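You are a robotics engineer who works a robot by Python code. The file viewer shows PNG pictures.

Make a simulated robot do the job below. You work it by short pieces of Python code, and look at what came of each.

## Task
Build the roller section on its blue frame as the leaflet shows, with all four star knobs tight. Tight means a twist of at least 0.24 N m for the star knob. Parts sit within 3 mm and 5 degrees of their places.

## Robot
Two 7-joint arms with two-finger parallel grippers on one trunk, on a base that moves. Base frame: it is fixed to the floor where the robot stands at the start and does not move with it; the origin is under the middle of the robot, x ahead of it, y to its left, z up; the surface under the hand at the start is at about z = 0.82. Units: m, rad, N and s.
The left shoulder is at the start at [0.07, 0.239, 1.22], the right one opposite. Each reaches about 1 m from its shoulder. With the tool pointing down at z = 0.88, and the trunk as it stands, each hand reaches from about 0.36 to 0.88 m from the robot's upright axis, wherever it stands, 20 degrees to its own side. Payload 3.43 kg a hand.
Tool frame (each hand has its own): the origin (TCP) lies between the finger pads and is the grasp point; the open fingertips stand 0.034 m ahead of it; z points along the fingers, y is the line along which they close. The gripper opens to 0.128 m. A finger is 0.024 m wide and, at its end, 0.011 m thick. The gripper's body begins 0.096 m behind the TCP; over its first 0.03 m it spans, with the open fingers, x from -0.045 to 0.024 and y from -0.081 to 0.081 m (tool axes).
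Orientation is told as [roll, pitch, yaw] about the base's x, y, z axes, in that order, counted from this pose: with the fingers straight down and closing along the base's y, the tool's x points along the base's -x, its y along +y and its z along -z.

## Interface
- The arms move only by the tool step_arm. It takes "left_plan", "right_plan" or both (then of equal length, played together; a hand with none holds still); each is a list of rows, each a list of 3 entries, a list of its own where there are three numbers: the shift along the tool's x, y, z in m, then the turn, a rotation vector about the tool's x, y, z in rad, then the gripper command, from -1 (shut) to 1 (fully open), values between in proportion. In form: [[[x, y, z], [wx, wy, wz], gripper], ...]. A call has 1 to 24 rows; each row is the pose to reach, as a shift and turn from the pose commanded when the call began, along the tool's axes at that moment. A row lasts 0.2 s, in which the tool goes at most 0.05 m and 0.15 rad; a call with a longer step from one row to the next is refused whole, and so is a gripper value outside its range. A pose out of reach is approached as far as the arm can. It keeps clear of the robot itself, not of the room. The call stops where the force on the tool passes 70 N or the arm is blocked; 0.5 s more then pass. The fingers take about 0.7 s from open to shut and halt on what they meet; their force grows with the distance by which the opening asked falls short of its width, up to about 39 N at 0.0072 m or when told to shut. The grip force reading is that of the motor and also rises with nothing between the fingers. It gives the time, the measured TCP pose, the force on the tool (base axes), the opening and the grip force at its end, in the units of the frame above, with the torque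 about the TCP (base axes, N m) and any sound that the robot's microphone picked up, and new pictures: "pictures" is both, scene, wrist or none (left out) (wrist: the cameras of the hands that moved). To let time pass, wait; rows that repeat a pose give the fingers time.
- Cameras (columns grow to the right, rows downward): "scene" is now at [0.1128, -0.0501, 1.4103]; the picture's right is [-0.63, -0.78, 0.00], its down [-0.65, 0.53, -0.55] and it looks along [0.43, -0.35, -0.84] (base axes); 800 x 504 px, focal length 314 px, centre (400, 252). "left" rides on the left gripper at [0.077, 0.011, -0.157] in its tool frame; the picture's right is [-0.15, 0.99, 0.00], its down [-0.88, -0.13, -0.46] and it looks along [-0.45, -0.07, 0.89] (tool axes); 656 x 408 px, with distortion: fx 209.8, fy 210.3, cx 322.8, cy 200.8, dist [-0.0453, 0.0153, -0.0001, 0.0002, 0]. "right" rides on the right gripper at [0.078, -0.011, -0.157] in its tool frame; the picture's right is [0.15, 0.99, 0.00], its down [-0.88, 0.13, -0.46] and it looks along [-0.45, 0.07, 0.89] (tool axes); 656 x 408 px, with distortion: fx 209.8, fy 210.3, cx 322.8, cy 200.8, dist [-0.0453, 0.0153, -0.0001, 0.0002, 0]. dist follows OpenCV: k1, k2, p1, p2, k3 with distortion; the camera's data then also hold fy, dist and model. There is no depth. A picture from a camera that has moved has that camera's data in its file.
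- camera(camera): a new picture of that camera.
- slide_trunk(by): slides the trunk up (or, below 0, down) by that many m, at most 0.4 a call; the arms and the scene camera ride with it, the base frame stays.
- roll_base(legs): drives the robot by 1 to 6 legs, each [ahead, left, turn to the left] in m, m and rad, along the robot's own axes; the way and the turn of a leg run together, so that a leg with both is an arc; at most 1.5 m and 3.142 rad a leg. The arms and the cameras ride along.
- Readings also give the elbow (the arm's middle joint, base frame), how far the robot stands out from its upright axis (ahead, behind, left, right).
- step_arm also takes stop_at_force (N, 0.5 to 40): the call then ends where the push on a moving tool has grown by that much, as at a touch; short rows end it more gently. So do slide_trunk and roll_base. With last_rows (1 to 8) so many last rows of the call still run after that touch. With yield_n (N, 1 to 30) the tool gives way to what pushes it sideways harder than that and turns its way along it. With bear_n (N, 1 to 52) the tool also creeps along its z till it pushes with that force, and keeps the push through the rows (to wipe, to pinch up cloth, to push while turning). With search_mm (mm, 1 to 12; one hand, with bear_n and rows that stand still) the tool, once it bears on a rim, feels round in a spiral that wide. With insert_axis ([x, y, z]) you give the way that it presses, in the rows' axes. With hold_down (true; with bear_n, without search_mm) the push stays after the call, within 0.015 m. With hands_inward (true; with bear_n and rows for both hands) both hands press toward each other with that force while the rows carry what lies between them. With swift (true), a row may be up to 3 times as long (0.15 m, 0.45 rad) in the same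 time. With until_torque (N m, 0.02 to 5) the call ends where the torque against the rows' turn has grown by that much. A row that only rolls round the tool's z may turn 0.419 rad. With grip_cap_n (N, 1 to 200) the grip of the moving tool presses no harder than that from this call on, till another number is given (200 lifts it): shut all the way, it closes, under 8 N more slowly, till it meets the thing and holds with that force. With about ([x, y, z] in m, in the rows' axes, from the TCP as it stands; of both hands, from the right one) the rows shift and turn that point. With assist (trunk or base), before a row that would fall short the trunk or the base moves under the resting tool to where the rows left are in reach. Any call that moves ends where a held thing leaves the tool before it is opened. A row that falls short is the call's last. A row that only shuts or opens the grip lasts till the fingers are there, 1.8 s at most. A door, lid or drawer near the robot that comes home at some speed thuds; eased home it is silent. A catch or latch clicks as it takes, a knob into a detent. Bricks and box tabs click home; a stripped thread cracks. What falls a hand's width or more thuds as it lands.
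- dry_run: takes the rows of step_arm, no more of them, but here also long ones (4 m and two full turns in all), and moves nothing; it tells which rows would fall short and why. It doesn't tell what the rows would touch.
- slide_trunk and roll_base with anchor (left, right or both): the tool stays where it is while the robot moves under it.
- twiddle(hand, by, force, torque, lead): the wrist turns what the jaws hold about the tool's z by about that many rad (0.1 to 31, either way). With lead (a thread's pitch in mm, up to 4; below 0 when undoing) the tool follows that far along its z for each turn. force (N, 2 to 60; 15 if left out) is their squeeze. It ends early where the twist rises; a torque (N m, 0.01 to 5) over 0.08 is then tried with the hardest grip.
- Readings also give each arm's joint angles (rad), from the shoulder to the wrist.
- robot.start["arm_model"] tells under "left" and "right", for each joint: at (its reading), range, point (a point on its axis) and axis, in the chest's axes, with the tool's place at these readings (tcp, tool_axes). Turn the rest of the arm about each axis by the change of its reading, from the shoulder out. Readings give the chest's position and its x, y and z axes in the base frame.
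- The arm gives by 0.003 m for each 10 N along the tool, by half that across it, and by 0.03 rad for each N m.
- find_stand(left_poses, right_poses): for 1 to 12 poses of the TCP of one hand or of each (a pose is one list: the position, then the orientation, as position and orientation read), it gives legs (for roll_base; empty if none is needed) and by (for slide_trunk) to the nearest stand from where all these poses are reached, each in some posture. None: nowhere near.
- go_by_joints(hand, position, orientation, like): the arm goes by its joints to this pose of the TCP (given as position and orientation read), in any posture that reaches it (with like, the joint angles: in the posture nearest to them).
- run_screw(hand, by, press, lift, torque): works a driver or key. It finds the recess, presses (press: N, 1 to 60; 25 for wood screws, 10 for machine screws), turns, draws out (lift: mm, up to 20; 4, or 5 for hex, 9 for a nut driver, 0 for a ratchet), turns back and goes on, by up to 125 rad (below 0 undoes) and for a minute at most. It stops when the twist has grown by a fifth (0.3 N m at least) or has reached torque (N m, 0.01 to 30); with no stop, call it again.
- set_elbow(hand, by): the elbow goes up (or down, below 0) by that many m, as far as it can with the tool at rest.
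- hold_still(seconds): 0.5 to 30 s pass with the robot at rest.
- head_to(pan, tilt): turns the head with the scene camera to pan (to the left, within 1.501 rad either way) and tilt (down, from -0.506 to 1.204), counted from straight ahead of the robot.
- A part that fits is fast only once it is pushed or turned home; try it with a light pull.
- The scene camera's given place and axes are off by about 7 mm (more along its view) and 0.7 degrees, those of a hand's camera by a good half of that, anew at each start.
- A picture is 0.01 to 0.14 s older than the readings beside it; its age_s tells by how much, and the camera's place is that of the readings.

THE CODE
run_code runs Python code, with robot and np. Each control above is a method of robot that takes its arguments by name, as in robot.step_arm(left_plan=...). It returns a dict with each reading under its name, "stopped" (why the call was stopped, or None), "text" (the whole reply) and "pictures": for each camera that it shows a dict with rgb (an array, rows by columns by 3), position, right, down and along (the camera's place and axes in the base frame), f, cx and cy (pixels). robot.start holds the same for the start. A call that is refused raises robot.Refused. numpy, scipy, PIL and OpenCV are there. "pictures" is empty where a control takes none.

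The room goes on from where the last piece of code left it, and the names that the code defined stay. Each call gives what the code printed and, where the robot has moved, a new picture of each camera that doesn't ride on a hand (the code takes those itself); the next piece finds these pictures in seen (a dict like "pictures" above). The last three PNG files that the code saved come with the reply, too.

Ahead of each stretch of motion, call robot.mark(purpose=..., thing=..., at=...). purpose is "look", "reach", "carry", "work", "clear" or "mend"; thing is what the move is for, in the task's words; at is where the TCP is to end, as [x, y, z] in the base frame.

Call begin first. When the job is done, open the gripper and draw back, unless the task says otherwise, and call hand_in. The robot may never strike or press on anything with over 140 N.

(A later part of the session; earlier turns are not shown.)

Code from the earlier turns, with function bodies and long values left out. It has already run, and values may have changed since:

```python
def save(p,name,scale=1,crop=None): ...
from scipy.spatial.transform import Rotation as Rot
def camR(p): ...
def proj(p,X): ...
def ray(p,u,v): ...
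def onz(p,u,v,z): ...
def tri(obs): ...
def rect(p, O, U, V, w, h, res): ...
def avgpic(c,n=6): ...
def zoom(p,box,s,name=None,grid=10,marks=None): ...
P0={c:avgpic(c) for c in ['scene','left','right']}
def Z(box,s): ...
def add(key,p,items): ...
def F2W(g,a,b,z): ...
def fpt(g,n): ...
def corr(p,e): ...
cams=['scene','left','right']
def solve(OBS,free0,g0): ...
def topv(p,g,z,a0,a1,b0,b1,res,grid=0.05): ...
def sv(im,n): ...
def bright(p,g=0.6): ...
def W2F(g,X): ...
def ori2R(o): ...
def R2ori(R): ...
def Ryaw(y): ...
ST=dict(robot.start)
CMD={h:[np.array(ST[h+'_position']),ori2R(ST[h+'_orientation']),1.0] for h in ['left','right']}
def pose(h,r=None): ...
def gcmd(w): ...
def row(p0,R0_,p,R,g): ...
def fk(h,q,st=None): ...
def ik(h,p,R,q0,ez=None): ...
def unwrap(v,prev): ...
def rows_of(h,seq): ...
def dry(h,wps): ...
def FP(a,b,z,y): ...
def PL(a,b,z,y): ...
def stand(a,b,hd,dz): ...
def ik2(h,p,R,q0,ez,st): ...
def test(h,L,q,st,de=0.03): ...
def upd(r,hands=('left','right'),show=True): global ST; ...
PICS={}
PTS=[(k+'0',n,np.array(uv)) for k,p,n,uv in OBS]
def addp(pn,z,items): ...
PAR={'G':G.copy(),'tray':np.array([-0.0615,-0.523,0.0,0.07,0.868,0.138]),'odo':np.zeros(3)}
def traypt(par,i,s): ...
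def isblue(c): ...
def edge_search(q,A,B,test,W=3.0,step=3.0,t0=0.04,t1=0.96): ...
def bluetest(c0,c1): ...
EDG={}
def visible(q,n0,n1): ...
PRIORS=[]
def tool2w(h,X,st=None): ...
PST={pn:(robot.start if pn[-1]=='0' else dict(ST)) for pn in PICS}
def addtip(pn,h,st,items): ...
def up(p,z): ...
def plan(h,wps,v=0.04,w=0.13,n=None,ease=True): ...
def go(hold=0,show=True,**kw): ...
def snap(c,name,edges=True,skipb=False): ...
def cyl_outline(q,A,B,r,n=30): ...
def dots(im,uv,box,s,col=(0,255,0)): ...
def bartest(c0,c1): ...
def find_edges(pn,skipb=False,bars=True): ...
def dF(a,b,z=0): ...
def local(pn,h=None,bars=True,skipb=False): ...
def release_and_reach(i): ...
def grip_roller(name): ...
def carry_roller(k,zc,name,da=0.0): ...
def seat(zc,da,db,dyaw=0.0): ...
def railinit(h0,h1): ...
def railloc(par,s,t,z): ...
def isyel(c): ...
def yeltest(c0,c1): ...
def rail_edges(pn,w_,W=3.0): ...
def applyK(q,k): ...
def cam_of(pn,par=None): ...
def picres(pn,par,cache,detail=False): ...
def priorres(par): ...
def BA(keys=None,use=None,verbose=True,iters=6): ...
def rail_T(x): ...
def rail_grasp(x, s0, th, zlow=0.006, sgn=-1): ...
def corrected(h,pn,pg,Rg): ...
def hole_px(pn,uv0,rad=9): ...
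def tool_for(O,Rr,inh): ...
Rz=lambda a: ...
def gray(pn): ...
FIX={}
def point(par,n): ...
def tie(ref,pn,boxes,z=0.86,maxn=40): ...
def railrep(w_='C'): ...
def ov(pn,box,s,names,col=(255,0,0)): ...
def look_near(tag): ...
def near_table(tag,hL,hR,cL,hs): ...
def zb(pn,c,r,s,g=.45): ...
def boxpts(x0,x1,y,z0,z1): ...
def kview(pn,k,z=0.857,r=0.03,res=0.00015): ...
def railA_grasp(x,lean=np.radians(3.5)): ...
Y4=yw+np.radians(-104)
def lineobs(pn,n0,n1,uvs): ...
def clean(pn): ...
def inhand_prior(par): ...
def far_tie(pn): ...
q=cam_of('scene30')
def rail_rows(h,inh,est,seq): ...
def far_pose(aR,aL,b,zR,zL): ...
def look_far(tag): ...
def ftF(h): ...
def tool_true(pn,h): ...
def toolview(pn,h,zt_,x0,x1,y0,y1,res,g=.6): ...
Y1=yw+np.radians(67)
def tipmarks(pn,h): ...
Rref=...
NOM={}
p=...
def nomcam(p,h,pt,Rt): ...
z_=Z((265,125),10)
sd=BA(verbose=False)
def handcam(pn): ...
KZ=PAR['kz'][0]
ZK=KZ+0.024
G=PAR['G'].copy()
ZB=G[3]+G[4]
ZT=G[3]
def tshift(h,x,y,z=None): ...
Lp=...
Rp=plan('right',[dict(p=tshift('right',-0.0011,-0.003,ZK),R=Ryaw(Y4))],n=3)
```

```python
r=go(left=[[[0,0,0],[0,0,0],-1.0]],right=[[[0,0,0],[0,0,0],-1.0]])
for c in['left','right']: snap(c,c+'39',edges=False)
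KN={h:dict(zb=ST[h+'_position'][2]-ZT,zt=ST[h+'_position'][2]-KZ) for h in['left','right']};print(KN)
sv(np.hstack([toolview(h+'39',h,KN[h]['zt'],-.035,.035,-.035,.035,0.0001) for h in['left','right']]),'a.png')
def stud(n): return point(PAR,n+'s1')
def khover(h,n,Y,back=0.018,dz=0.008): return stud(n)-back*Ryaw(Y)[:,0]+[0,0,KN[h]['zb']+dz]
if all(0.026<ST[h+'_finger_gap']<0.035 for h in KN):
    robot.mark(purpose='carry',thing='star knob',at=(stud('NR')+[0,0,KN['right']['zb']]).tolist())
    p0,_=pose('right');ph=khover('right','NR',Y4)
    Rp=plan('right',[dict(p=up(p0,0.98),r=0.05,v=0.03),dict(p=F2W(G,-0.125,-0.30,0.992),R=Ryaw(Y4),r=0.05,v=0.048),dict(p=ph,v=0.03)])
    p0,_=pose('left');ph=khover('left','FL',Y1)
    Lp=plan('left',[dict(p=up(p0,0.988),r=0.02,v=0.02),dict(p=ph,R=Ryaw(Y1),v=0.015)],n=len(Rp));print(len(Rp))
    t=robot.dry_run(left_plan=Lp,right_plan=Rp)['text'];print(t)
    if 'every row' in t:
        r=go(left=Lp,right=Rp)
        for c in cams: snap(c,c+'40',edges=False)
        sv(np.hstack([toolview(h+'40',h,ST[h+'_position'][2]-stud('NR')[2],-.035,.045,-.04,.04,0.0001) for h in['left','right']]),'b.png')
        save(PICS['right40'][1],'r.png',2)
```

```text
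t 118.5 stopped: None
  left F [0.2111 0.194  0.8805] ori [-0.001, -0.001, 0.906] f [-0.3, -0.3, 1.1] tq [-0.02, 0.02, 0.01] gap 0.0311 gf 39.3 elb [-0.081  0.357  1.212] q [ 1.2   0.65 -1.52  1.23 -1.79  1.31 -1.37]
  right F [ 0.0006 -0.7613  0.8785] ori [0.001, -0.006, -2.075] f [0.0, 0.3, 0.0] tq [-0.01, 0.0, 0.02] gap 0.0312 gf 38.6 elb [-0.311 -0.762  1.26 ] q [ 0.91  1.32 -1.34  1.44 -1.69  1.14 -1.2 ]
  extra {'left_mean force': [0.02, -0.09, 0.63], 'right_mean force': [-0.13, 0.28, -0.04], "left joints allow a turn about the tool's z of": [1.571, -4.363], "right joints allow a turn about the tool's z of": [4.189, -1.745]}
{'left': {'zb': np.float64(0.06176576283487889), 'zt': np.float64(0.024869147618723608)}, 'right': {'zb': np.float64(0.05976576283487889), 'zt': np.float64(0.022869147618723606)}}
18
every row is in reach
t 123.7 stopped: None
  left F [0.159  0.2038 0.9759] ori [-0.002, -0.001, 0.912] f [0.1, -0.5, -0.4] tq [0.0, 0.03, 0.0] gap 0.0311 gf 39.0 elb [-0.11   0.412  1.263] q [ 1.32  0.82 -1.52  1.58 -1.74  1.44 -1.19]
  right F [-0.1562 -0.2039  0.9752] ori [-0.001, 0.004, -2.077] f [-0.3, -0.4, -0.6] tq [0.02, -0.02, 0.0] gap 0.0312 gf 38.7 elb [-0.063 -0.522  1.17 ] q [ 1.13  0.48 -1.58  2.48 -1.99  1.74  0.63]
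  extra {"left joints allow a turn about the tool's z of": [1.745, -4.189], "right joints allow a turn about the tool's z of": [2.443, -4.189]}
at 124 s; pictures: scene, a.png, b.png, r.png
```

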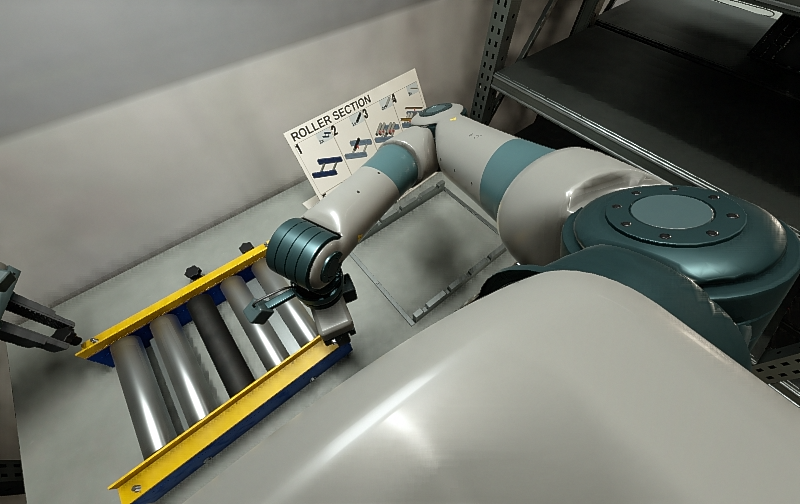

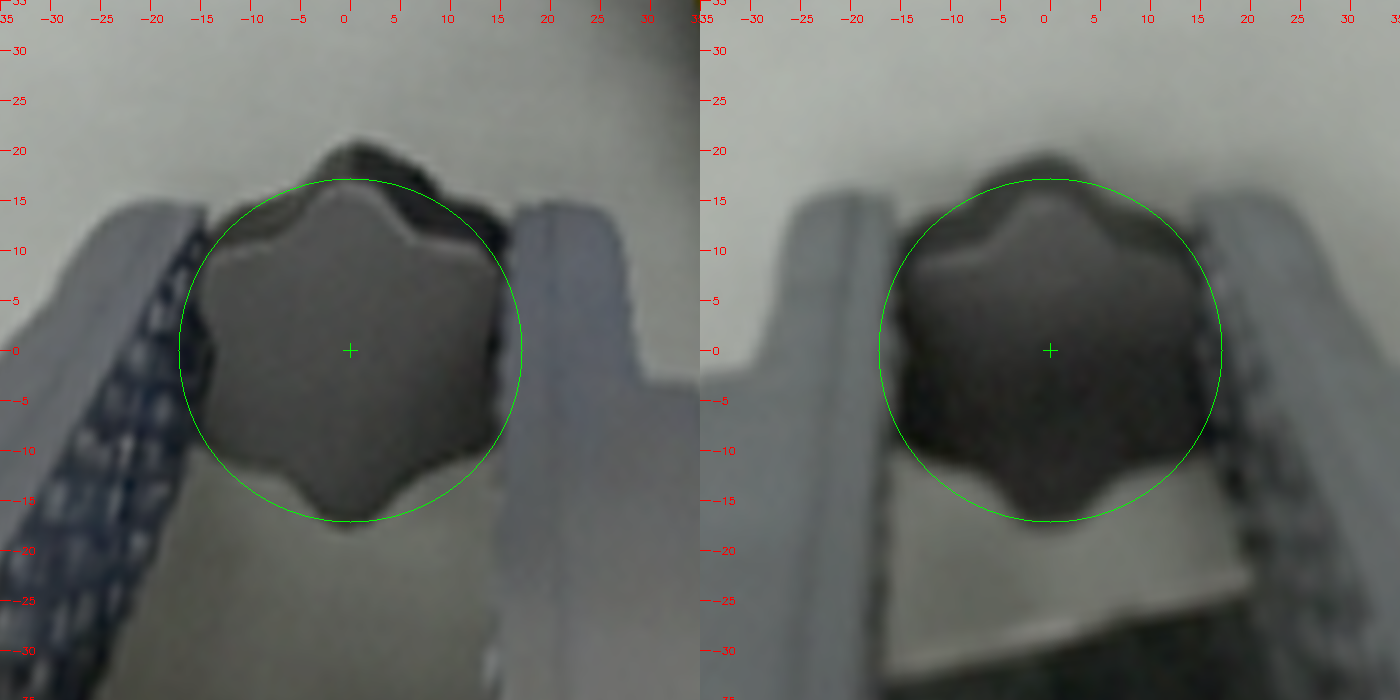

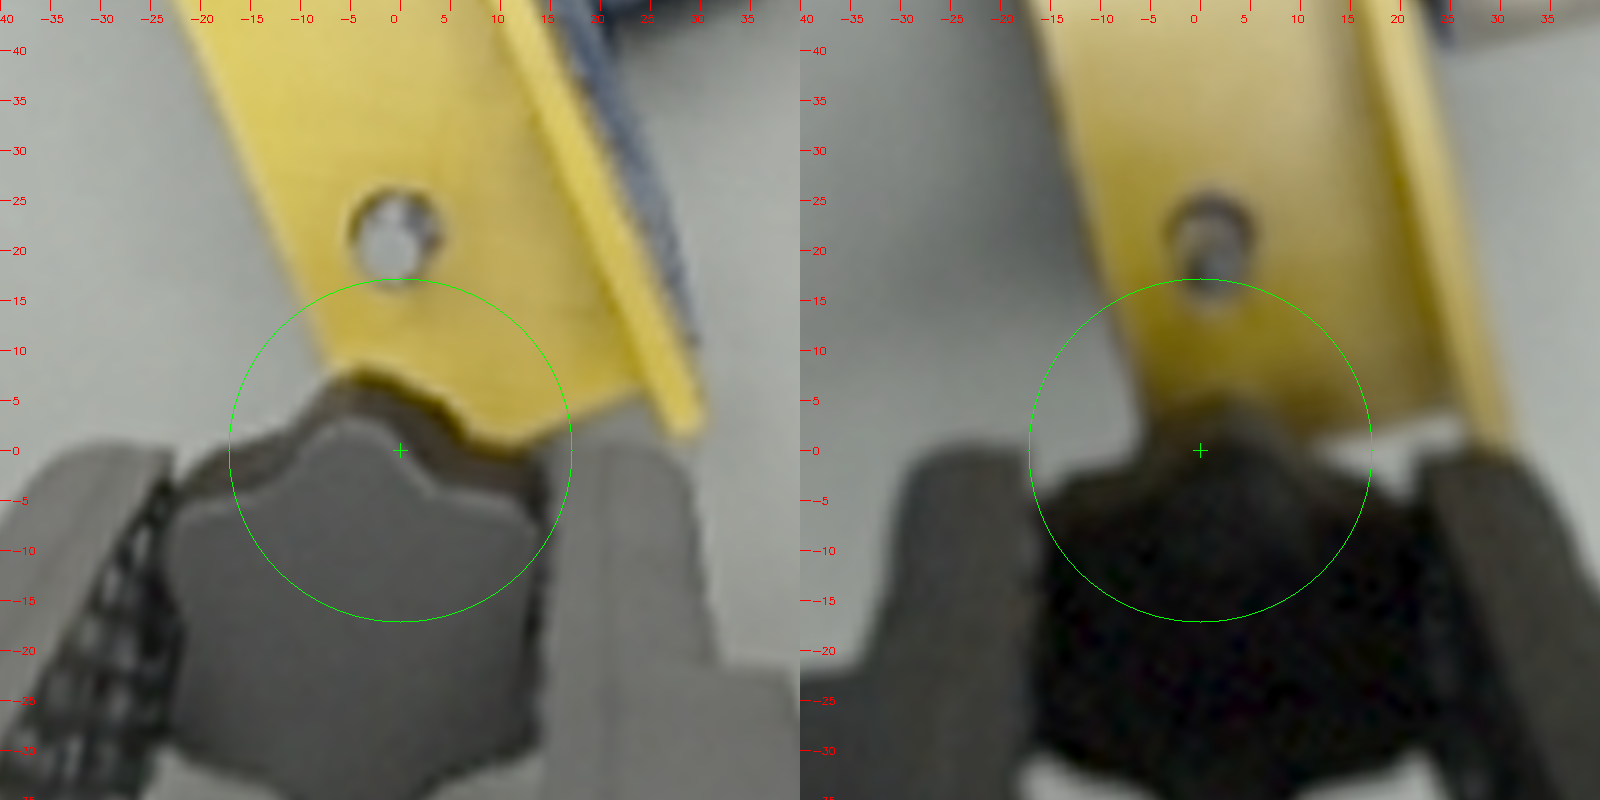

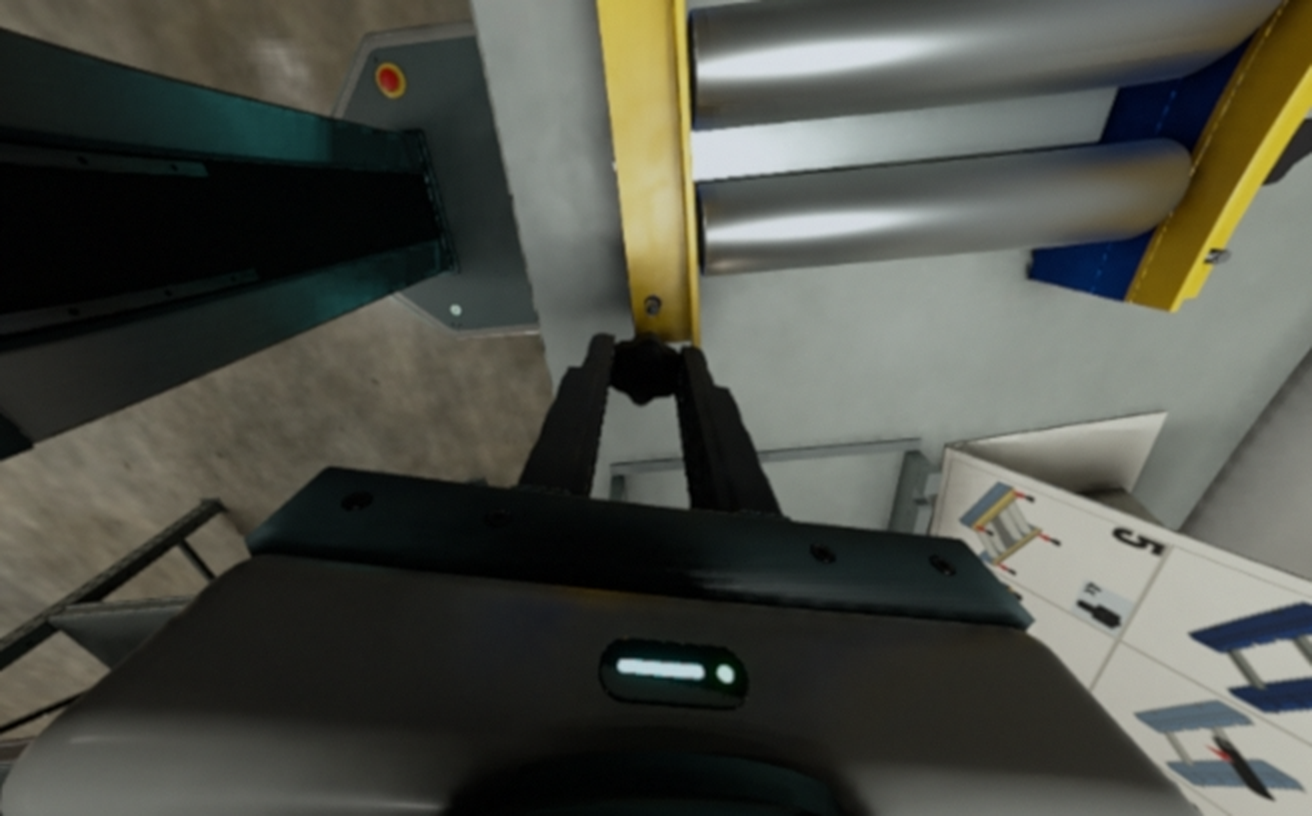

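```python
ZS=stud('NR')[2]
Lp=plan('left',[dict(p=tshift('left',0.0199,-0.0006,ZS+KN['left']['zb']+0.005),R=Ryaw(Y1),v=0.008)])
Rp=plan('right',[dict(p=tshift('right',0.0193,0.001,ZS+KN['right']['zb']+0.005),R=Ryaw(Y4),v=0.008)],n=len(Lp))
r=go(left=Lp,right=Rp)
def lower(h,depth=0.014,f=4.0):
    p0,Rn=pose(h);Rp=[row(p0,Rn,p0-[0,0,z],Rn,-1) for z in np.arange(0.002,depth+1e-4,0.002)]
    go(**{h:Rp},stop_at_force=f);print('boss below stud top by',ZS+KN[h]['zb']-ST[h+'_position'][2]);ftF(h)
lower('right')
snap('right','right41',edges=False);snap('scene','scene41',edges=False)
sv(toolview('right41','right',ST['right_position'][2]-(ZB+0.004),-.035,.045,-.04,.04,0.0001),'b.png')
zoom(bright(PICS['scene41'][1],.6),(300,310,370,370),12,'a.png',grid=10)
```

```text
t 124.8 stopped: None
  left F [0.1525 0.1862 0.9758] ori [-0.002, 0.001, 0.914] f [0.3, -0.3, 0.3] tq [0.02, -0.02, 0.02] gap 0.0311 gf 38.5 elb [-0.105  0.407  1.262] q [ 1.32  0.81 -1.52  1.62 -1.75  1.45 -1.14]
  right F [-0.1508 -0.1833  0.9741] ori [0.004, -0.003, -2.077] f [0.4, -0.1, 0.2] tq [-0.01, -0.04, 0.02] gap 0.0312 gf 38.9 elb [-0.057 -0.503  1.167] q [ 1.13  0.42 -1.58  2.43 -1.99  1.75  0.64]
  extra {"left joints allow a turn about the tool's z of": [1.745, -4.189], "right joints allow a turn about the tool's z of": [2.443, -4.189]}
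t 126.8 stopped: stopped in row 7 (right hand): the force on the tool changed by as much as was asked; the commanded pose now lies on the row's line, as far along as the tool got
  right F [-0.1519 -0.1832  0.9625] ori [0.001, -0.005, -2.074] f [-1.7, 0.5, -0.4] tq [0.0, 0.08, 0.0] gap 0.0312 gf 39.2 elb [-0.059 -0.505  1.158] q [ 1.12  0.43 -1.6   2.42 -2.01  1.74  0.62]
  extra {"right joints allow a turn about the tool's z of": [2.443, -4.189], 'stopped in row 7 (right hand)': "the force on the tool changed by as much as was asked; the commanded pose now lies on the row's line, as far along as the tool got"}
boss below stud top by 0.004914348160610649
force a,b,z [-1.7714  0.0453 -0.4   ] torque [-0.0206  0.0773  0.    ]
at 127 s; pictures: scene, b.png, a.png
```

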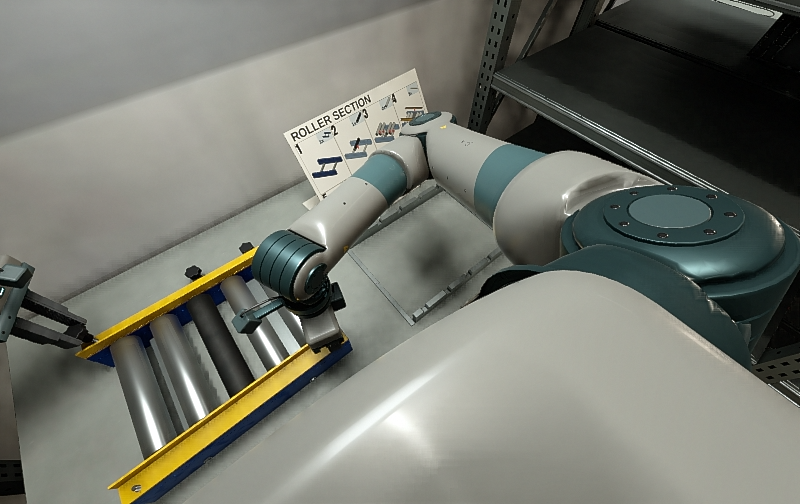

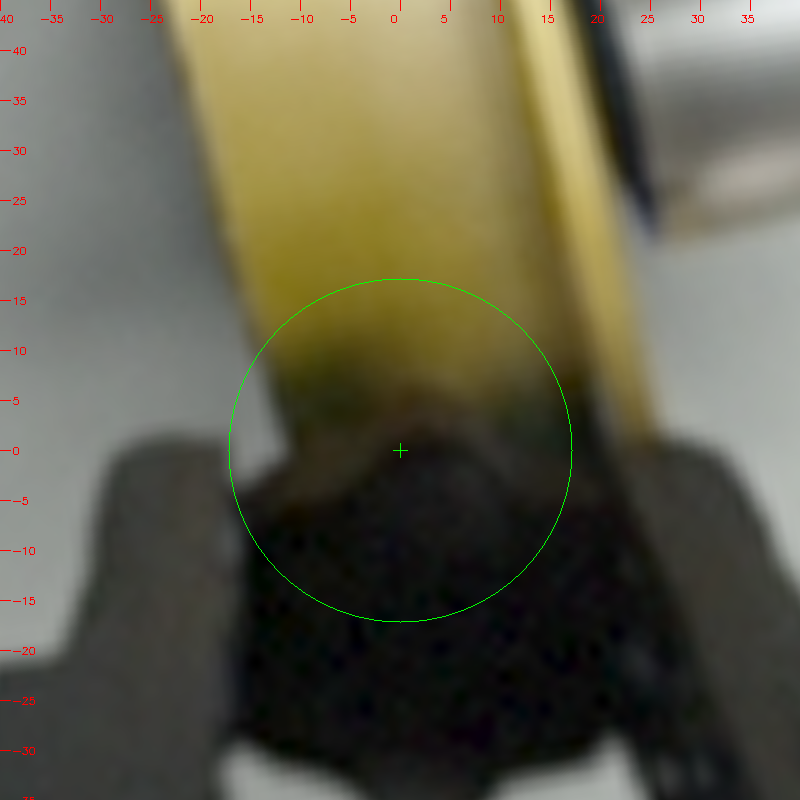

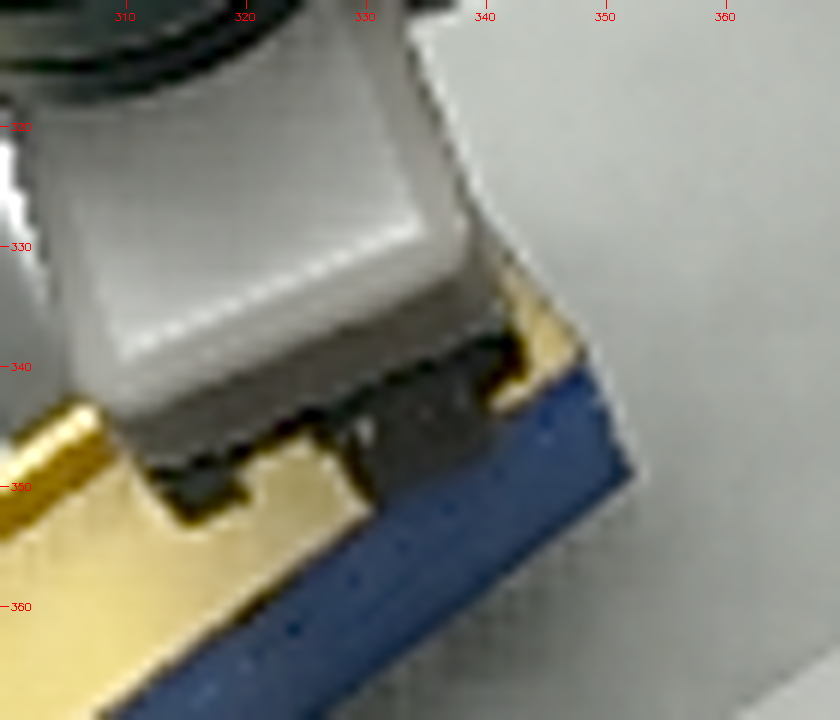

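```python
robot.mark(purpose='work',thing='star knob',at=(np.array(ST['right_position'])-[0,0,0.0056]).tolist())
def tw(h,by,**kw):
    z0=ST[h+'_position'][2]
    r=upd(robot.twiddle(hand=h,by=by,**kw),[h]);CMD[h][2]=gcmd(ST[h+'_finger_gap']);print('dz',ST[h+'_position'][2]-z0);return r
r=tw('right',8.0,force=15,torque=0.36,lead=1.25)
print(r['text'][-700:])
snap('right','right42',edges=False);snap('scene','scene42',edges=False)
sv(np.hstack([toolview('right39','right',KN['right']['zt'],-.035,.035,-.035,.035,0.0001,.45),toolview('right42','right',KN['right']['zt'],-.035,.035,-.035,.035,0.0001,.45)]),'a.png')
save(PICS['right42'][1],'r.png',2)
```

```text
t 155.3 stopped: None
  right F [-0.1517 -0.1834  0.9609] ori [0.01, -0.008, 2.486] f [0.3, 0.6, 0.1] tq [0.0, 0.0, -0.04] gap 0.0483 gf 0.0 elb [-0.116 -0.495  1.07 ] q [ 0.83  0.4  -1.3   2.41 -2.1   2.02  2.18]
  extra {'left_mean force': [-0.13, -0.1, -0.36], 'right_mean force': [0.07, -0.28, -0.01], 'fingers rolled': 7.994, 'strokes': 4}
dz -0.0016000000000000458
 [0.4782, 0.2819, 1.262]
right_position: [0.2812, -0.2771, 0.9609]
right_orientation: [0.01, -0.008, 2.486]
right_force: [0.3, 0.6, 0.1]
right_mean force: [0.07, -0.28, -0.01]
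right_ft_torque: [0.0, 0.0, -0.04]
right_finger_gap: 0.0483
right_gripper_force: 0.0
right_joint angles: [0.826, 0.4, -1.297, 2.41, -2.096, 2.016, 2.18]
right_elbow: [0.2351, -0.587, 1.0696]
trunk travel left (down, up): [-0.818, 0.122]
robot x, y, heading: [-0.0298, -0.1238, -0.273]
stands out: [0.707, 0.299, 0.602, 0.456]
chest position: [-0.0207, -0.1241, 1.3384]
chest axes: [[0.9641, -0.2654, -0.0039], [0.2654, 0.9641, -0.0009], [0.004, -0.0002, 1.0]]
head pan, tilt: [-0.682, 0.986]
fingers rolled: 7.994
strokes: 4
at 155 s; pictures: scene, a.png, r.png
```

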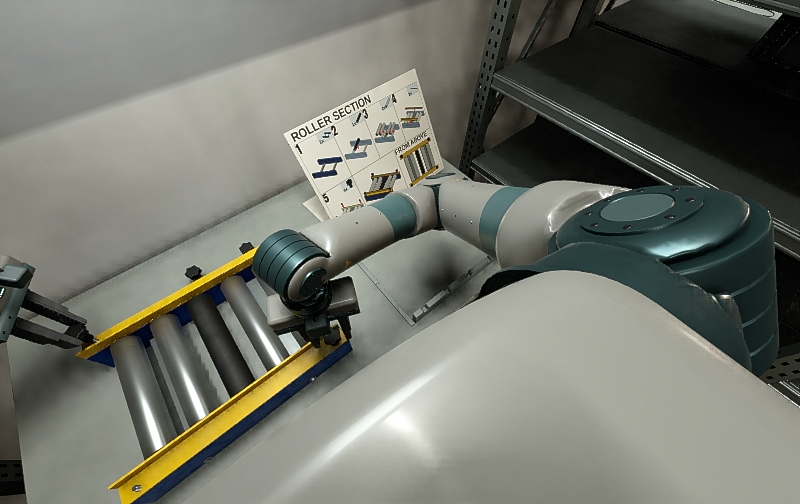

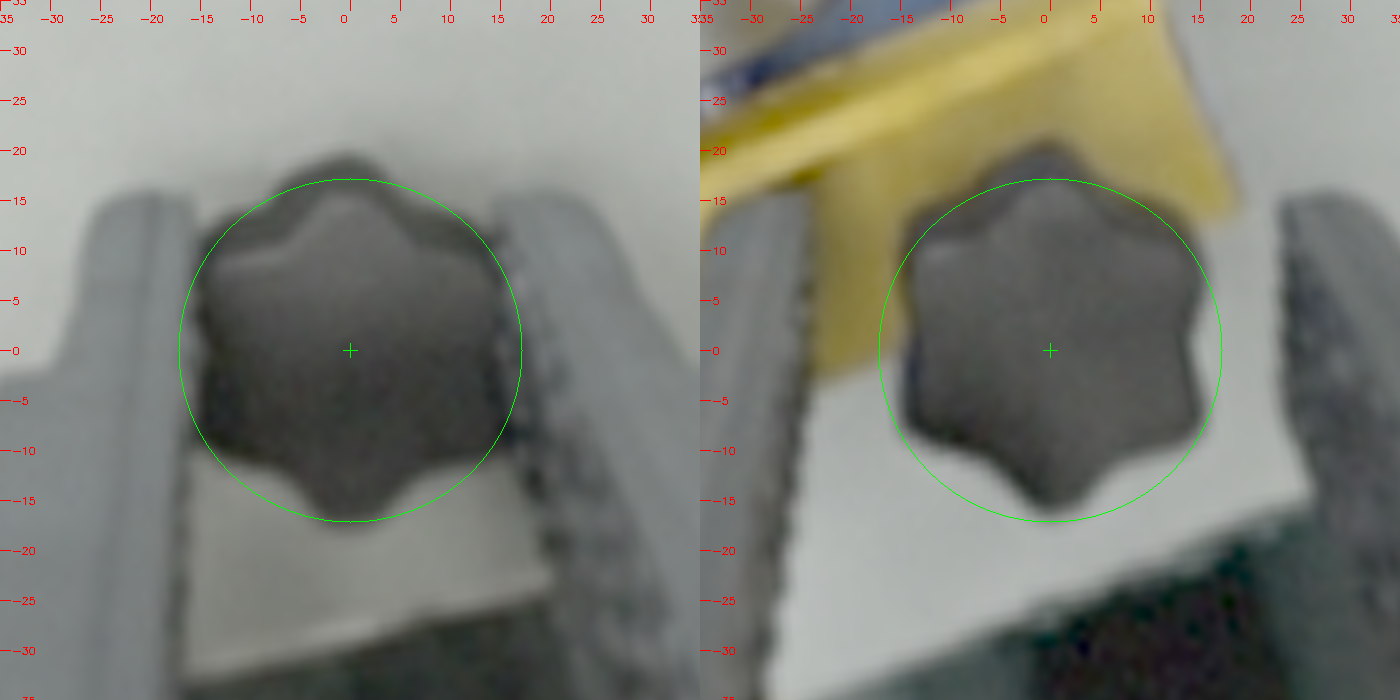

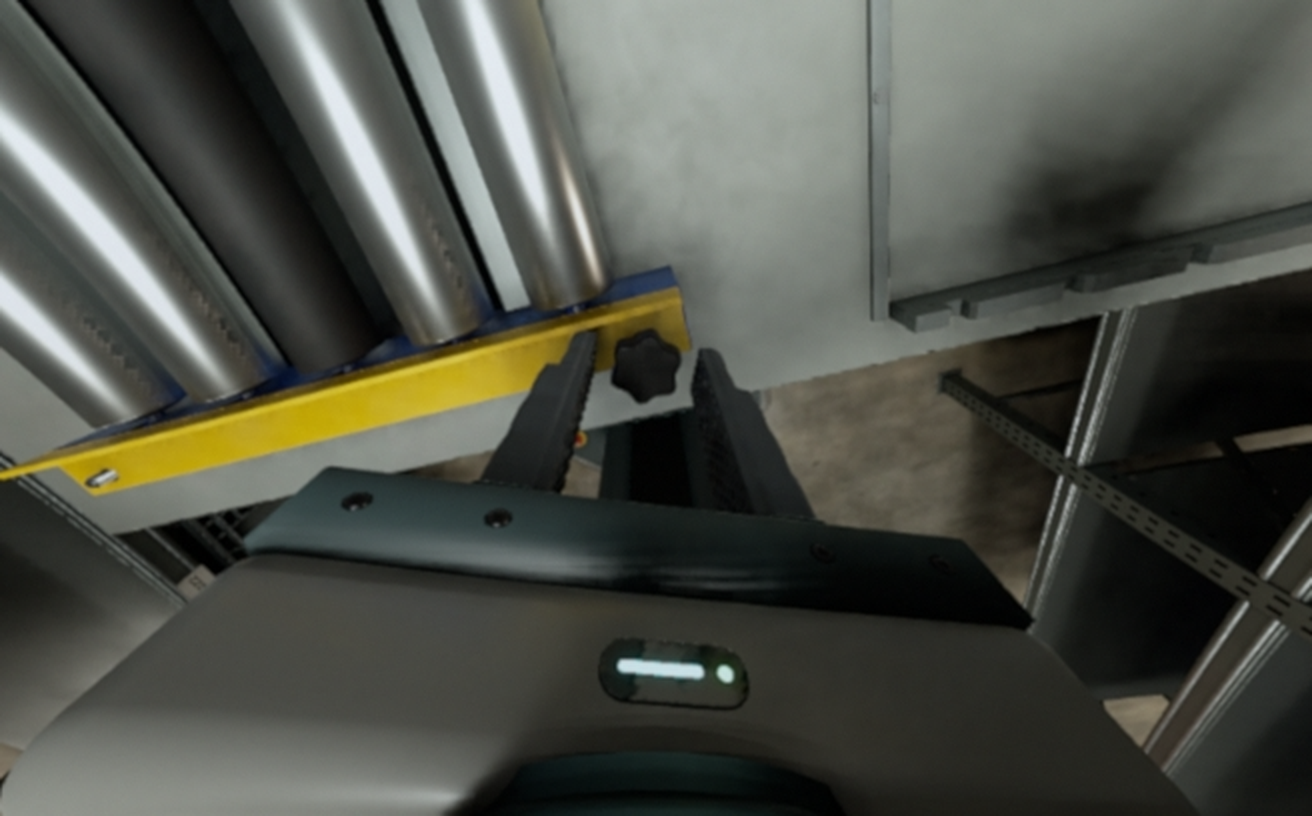

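```python
r=tw('right',31.0,force=15,torque=0.36,lead=1.25)
print('\n'.join(r['text'].split('\n')[-5:]));print('boss above rail',ST['right_position'][2]-KN['right']['zb']-(ZB+0.004))
snap('right','right43',edges=False);snap('scene','scene43',edges=False)
sv(np.hstack([toolview('right39','right',KN['right']['zt'],-.035,.035,-.035,.035,0.0001,.45),toolview('right43','right',KN['right']['zt'],-.035,.035,-.035,.035,0.0001,.45)]),'a.png')
save(PICS['right43'][1],'r.png',2)
```

```text
t 216.4 stopped: None
  right F [-0.1525 -0.1845  0.9593] ori [0.002, -0.005, 2.134] f [-0.1, -0.4, -0.2] tq [0.01, 0.01, 0.01] gap 0.0483 gf 0.0 elb [-0.122 -0.497  1.066] q [ 0.82  0.4  -1.29  2.42 -2.11  2.01  2.52]
  extra {'left_mean force': [-0.03, 0.05, -0.25], 'right_mean force': [0.11, 0.29, -0.26], 'fingers rolled': 16.057, 'strokes': 6}
dz -0.0015999999999999348
chest position: [-0.0202, -0.1233, 1.3358]
chest axes: [[0.9641, -0.2654, -0.0039], [0.2654, 0.9641, -0.0009], [0.004, -0.0002, 1.0]]
head pan, tilt: [-0.682, 0.986]
fingers rolled: 16.057
strokes: 6
boss above rail 0.002350232386199469
at 216 s; pictures: scene, a.png, r.png
```

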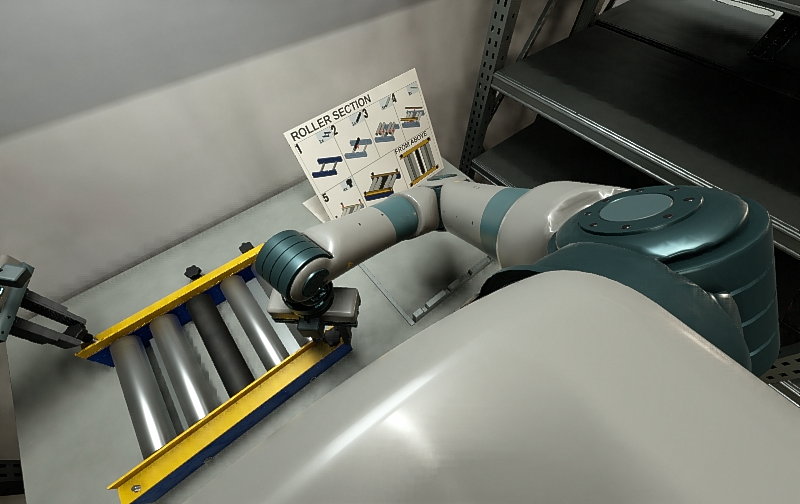

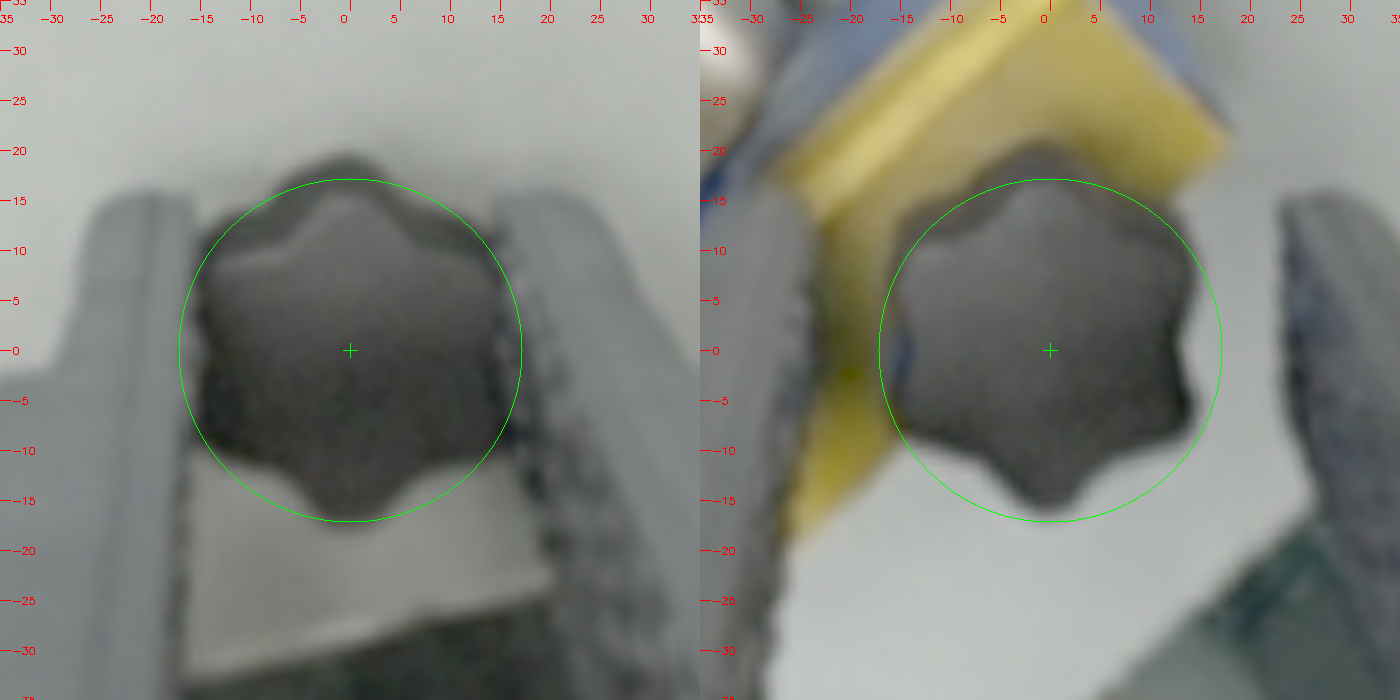

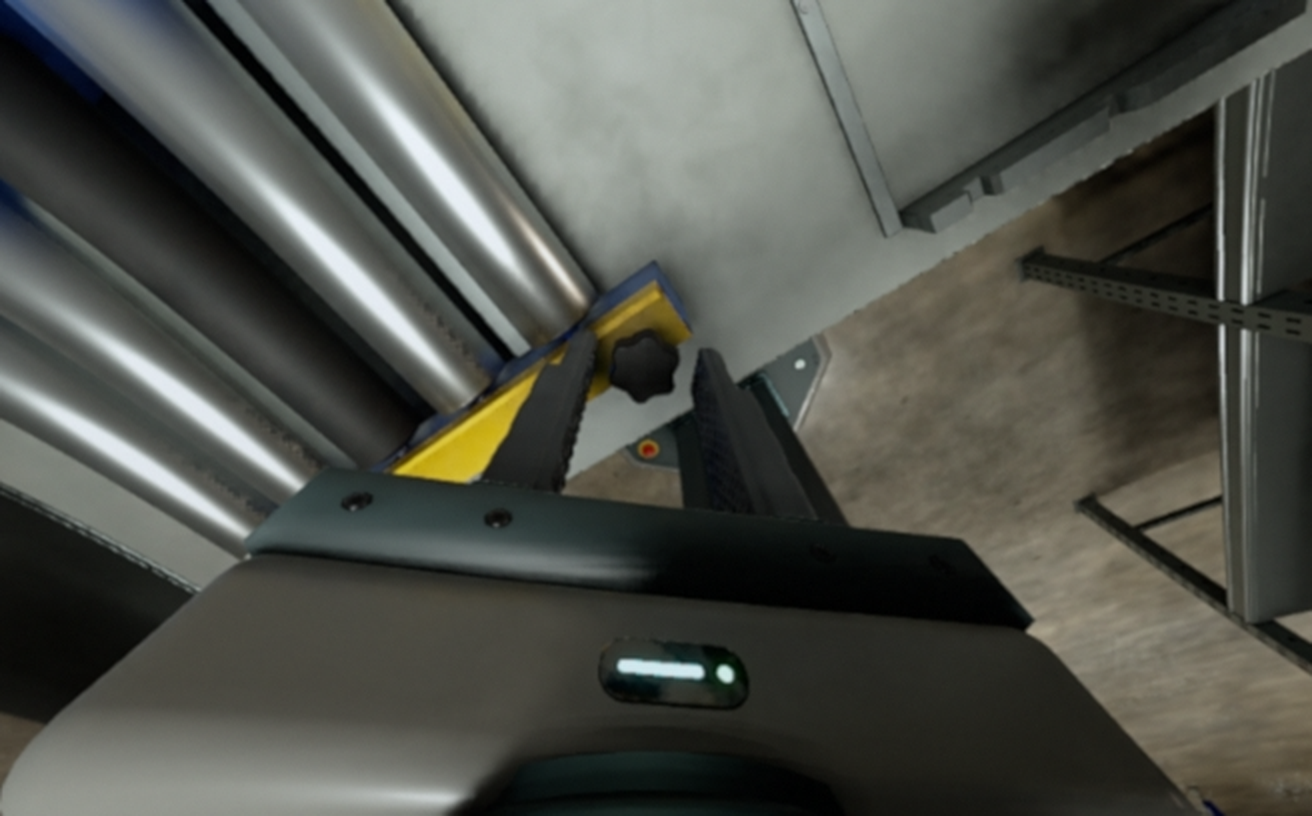

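```python
print(pose('right'), pose('left'))
```

```text
(array([ 0.2801, -0.2779,  0.9593]), array([[ 0.5339, -0.8455, -0.0044],
       [-0.8455, -0.5339,  0.0032],
       [-0.005 ,  0.002 , -1.    ]])) (array([0.6703, 0.0016, 0.9759]), array([[-0.6106, -0.792 ,  0.0006],
       [-0.792 ,  0.6106,  0.0008],
       [-0.001 ,  0.    , -1.    ]]))
at 216 s; pictures: none, as the robot has not moved
```

```python
robot.mark(purpose='work',thing='star knob',at=[float(x) for x in pose('right')[0]])
r=tw('right',31.0,force=15,torque=0.36,lead=1.25)
print(r['text'])
print({k:v for k,v in r.items() if k not in ('text','pictures')})
```

```text
t 240.6 stopped: the twist at the wrist rose to the torque asked for
  right F [-0.1501 -0.185   0.9586] ori [-0.001, -0.015, -2.85] f [0.6, 0.2, 0.6] tq [-0.02, -0.02, -0.01] gap 0.0484 gf 0.0 elb [-0.09  -0.508  1.112] q [ 0.97  0.43 -1.45  2.4  -2.04  1.87  1.31]
  extra {'left_mean force': [-0.04, -0.1, -0.33], 'right_mean force': [-0.04, 0.02, -0.2], 'fingers rolled': 2.199, 'strokes': 3}
dz -0.0007000000000000339
time: 240.6
left_position: [0.6702, 0.0015, 0.976]
left_orientation: [0.0, -0.001, 0.914]
left_force: [0.2, -0.3, 0.3]
left_mean force: [-0.04, -0.1, -0.33]
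left_ft_torque: [-0.04, 0.0, 0.02]
left_finger_gap: 0.0311
left_gripper_force: 39.1
left_joint angles: [1.323, 0.806, -1.518, 1.616, -1.752, 1.449, -1.143]
left_elbow: [0.4796, 0.2829, 1.2597]
right_position: [0.2823, -0.279, 0.9586]
right_orientation: [-0.001, -0.015, -2.85]
right_force: [0.6, 0.2, 0.6]
right_mean force: [-0.04, 0.02, -0.2]
right_ft_torque: [-0.02, -0.02, -0.01]
right_finger_gap: 0.0484
right_gripper_force: 0.0
right_joint angles: [0.969, 0.426, -1.449, 2.405, -2.044, 1.871, 1.314]
right_elbow: [0.2573, -0.6062, 1.1122]
trunk travel left (down, up): [-0.817, 0.123]
robot x, y, heading: [-0.0297, -0.1238, -0.273]
stands out: [0.707, 0.299, 0.603, 0.459]
chest position: [-0.02, -0.1233, 1.3358]
chest axes: [[0.9641, -0.2654, -0.004], [0.2654, 0.9641, -0.0008], [0.004, -0.0002, 1.0]]
head pan, tilt: [-0.682, 0.986]
fingers rolled: 2.199
strokes: 3
stopped: the twist at the wrist rose to the torque asked for
{'stopped': 'the twist at the wrist rose to the torque asked for', 'time': 240.6, 'left_position': [0.6702, 0.0015, 0.976], 'left_orientation': [0.0, -0.001, 0.914], 'left_force': [0.2, -0.3, 0.3], 'left_mean force': [-0.04, -0.1, -0.33], 'left_ft_torque': [-0.04, 0.0, 0.02], 'left_finger_gap': 0.0311, 'left_gripper_force': 39.1, 'left_joint angles': [1.323, 0.806, -1.518, 1.616, -1.752, 1.449, -1.143], 'left_elbow': [0.4796, 0.2829, 1.2597], 'right_position': [0.2823, -0.279, 0.9586], 'right_orientation': [-0.001, -0.015, -2.85], 'right_force': [0.6, 0.2, 0.6], 'right_mean force': [-0.04, 0.02, -0.2], 'right_ft_torque': [-0.02, -0.02, -0.01], 'right_finger_gap': 0.0484, 'right_gripper_force': 0.0, 'right_joint angles': [0.969, 0.426, -1.449, 2.405, -2.044, 1.871, 1.314], 'right_elbow': [0.2573, -0.6062, 1.1122], 'trunk travel left (down, up)': [-0.817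, 0.123], 'robot x, y, heading': [-0.0297, -0.1238, -0.273], 'stands out': [0.707, 0.299, 0.603, 0.459], 'chest position': [-0.02, -0.1233, 1.3358], 'chest axes': [[0.9641, -0.2654, -0.004], [0.2654, 0.9641, -0.0008], [0.004, -0.0002, 1.0]], 'head pan, tilt': [-0.682, 0.986], 'fingers rolled': 2.199, 'strokes': 3}
at 241 s; pictures: scene
```

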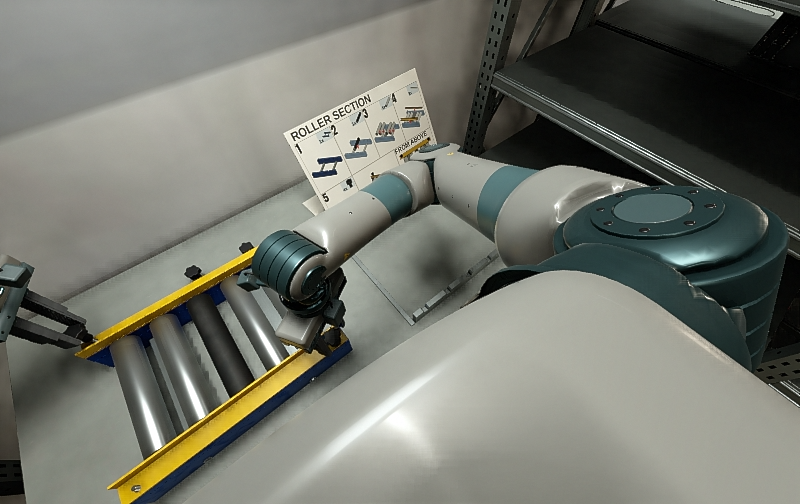

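```python
p=snap('right','r44');save(p,'a',2)
q=snap('scene','s44');zoom(q,(280,290,380,390),8,'b',False)
pl=snap('left','l44');save(pl,'c',2)
print(KN, ZS, ZB)
```

```text
Traceback (most recent call last):
  File "code84", line 1, in <module>
    p=snap('right','r44');save(p,'a',2)
                          ~~~~^^^^^^^^^
  File "code1", line 11, in save
    im.save(name)
    ~~~~~~~^^^^^^
ValueError: unknown file extension:
at 241 s; pictures: none, as the robot has not moved
```

```python
p=snap('right','r44');save(p,'a.png',2)
q=snap('scene','s44');zoom(q,(280,290,380,390),8,'b.png',False)
pl=snap('left','l44');save(pl,'c.png',2)
print(KN, ZS, ZB)
```

```text
{'left': {'zb': np.float64(0.06176576283487889), 'zt': np.float64(0.024869147618723608)}, 'right': {'zb': np.float64(0.05976576283487889), 'zt': np.float64(0.022869147618723606)}} 0.9076485853257318 0.8931840047789217
at 241 s; pictures: a.png, b.png, c.png
```

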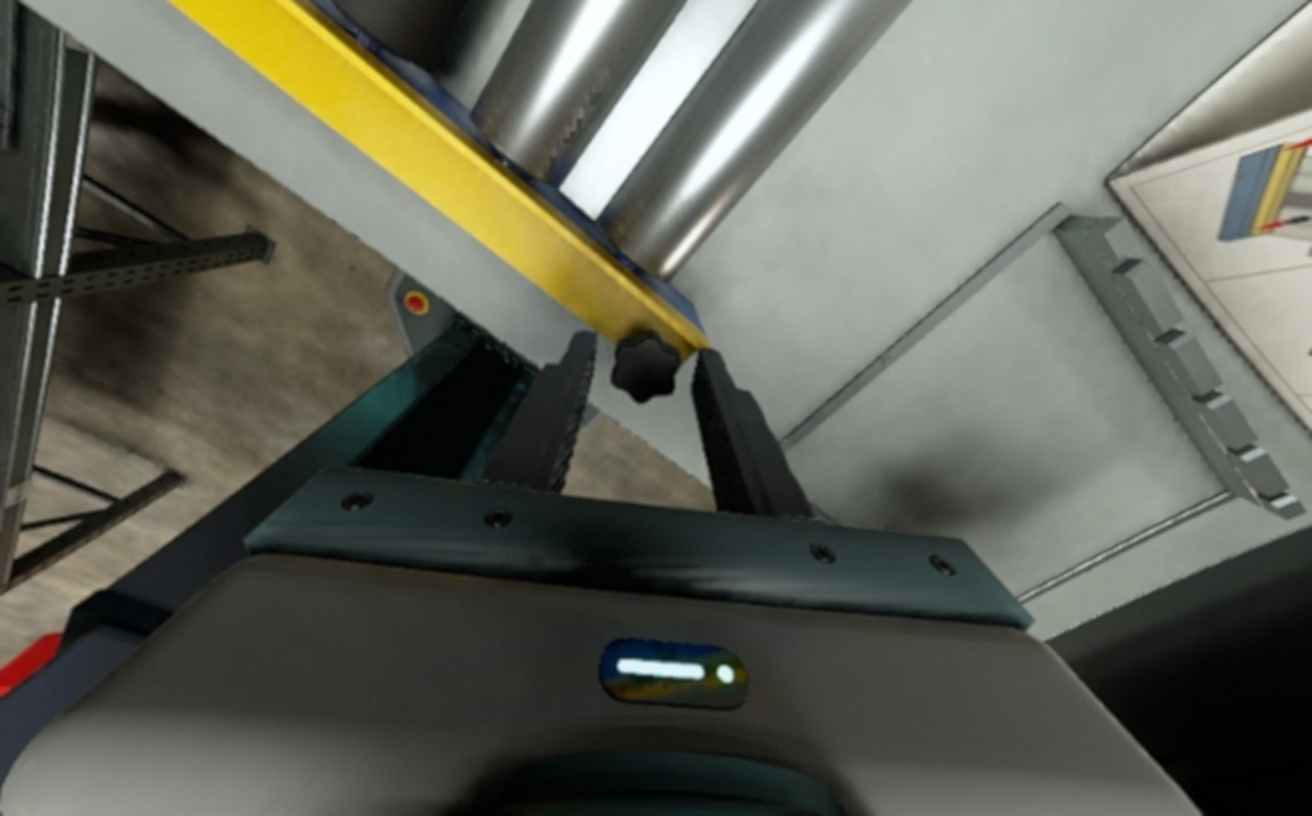

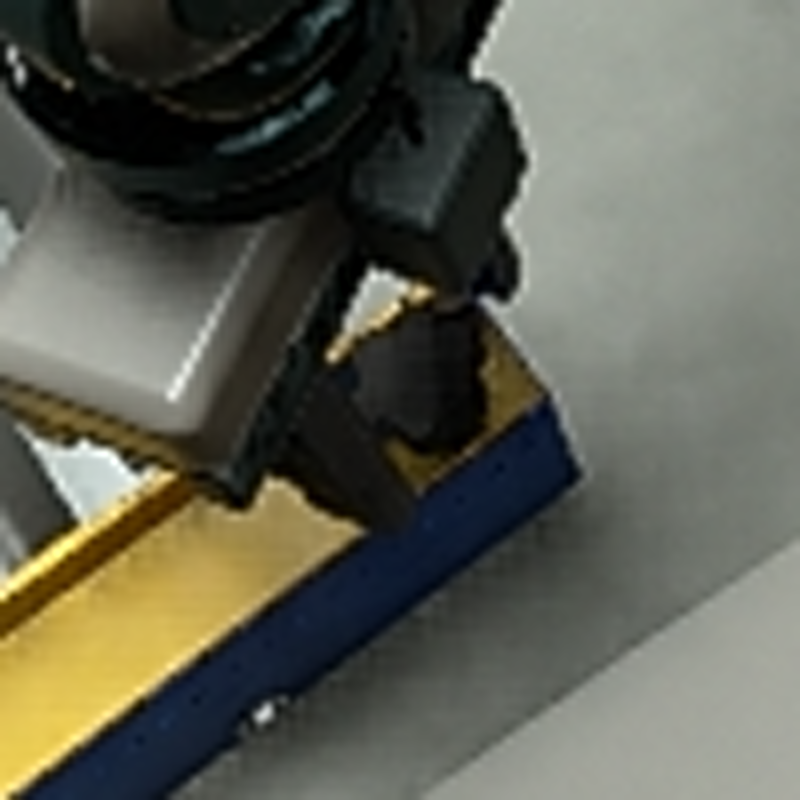

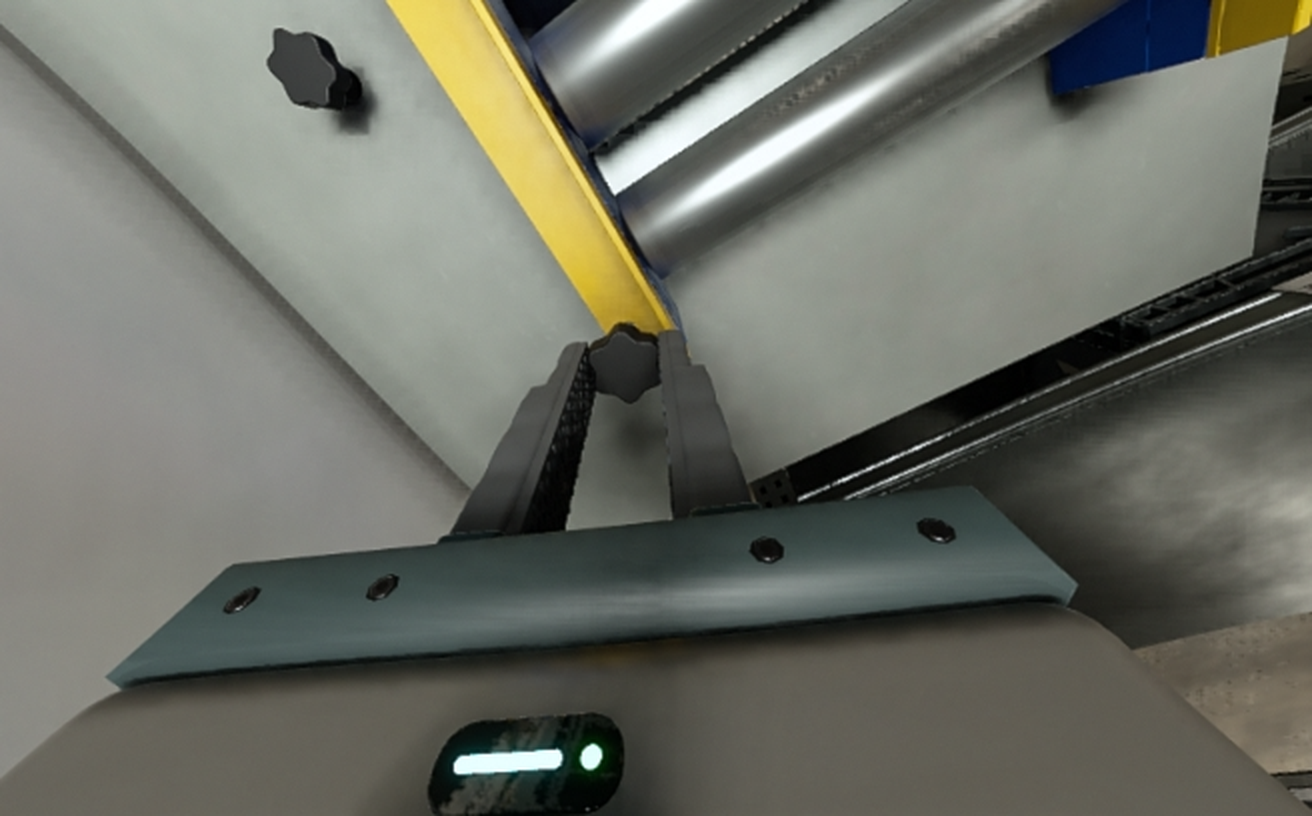

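```python
robot.mark(purpose='carry',thing='star knob',at=[float(x) for x in pose('left')[0]-[0,0,0.011]])
lower('left')
```

```text
t 242.7 stopped: stopped in row 7 (left hand): the force on the tool changed by as much as was asked; the commanded pose now lies on the row's line, as far along as the tool got
  left F [0.1518 0.185  0.9639] ori [0.002, -0.001, 0.914] f [-1.3, 0.2, 0.7] tq [0.0, 0.02, -0.02] gap 0.0311 gf 39.0 elb [-0.103  0.404  1.256] q [ 1.31  0.8  -1.52  1.6  -1.76  1.43 -1.15]
  extra {"left joints allow a turn about the tool's z of": [1.745, -4.189], 'stopped in row 7 (left hand)': "the force on the tool changed by as much as was asked; the commanded pose now lies on the row's line, as far along as the tool got"}
boss below stud top by 0.005514348160610694
force a,b,z [-1.3077 -0.1415  0.7   ] torque [-0.0052  0.0193 -0.02  ]
at 243 s; pictures: scene
```

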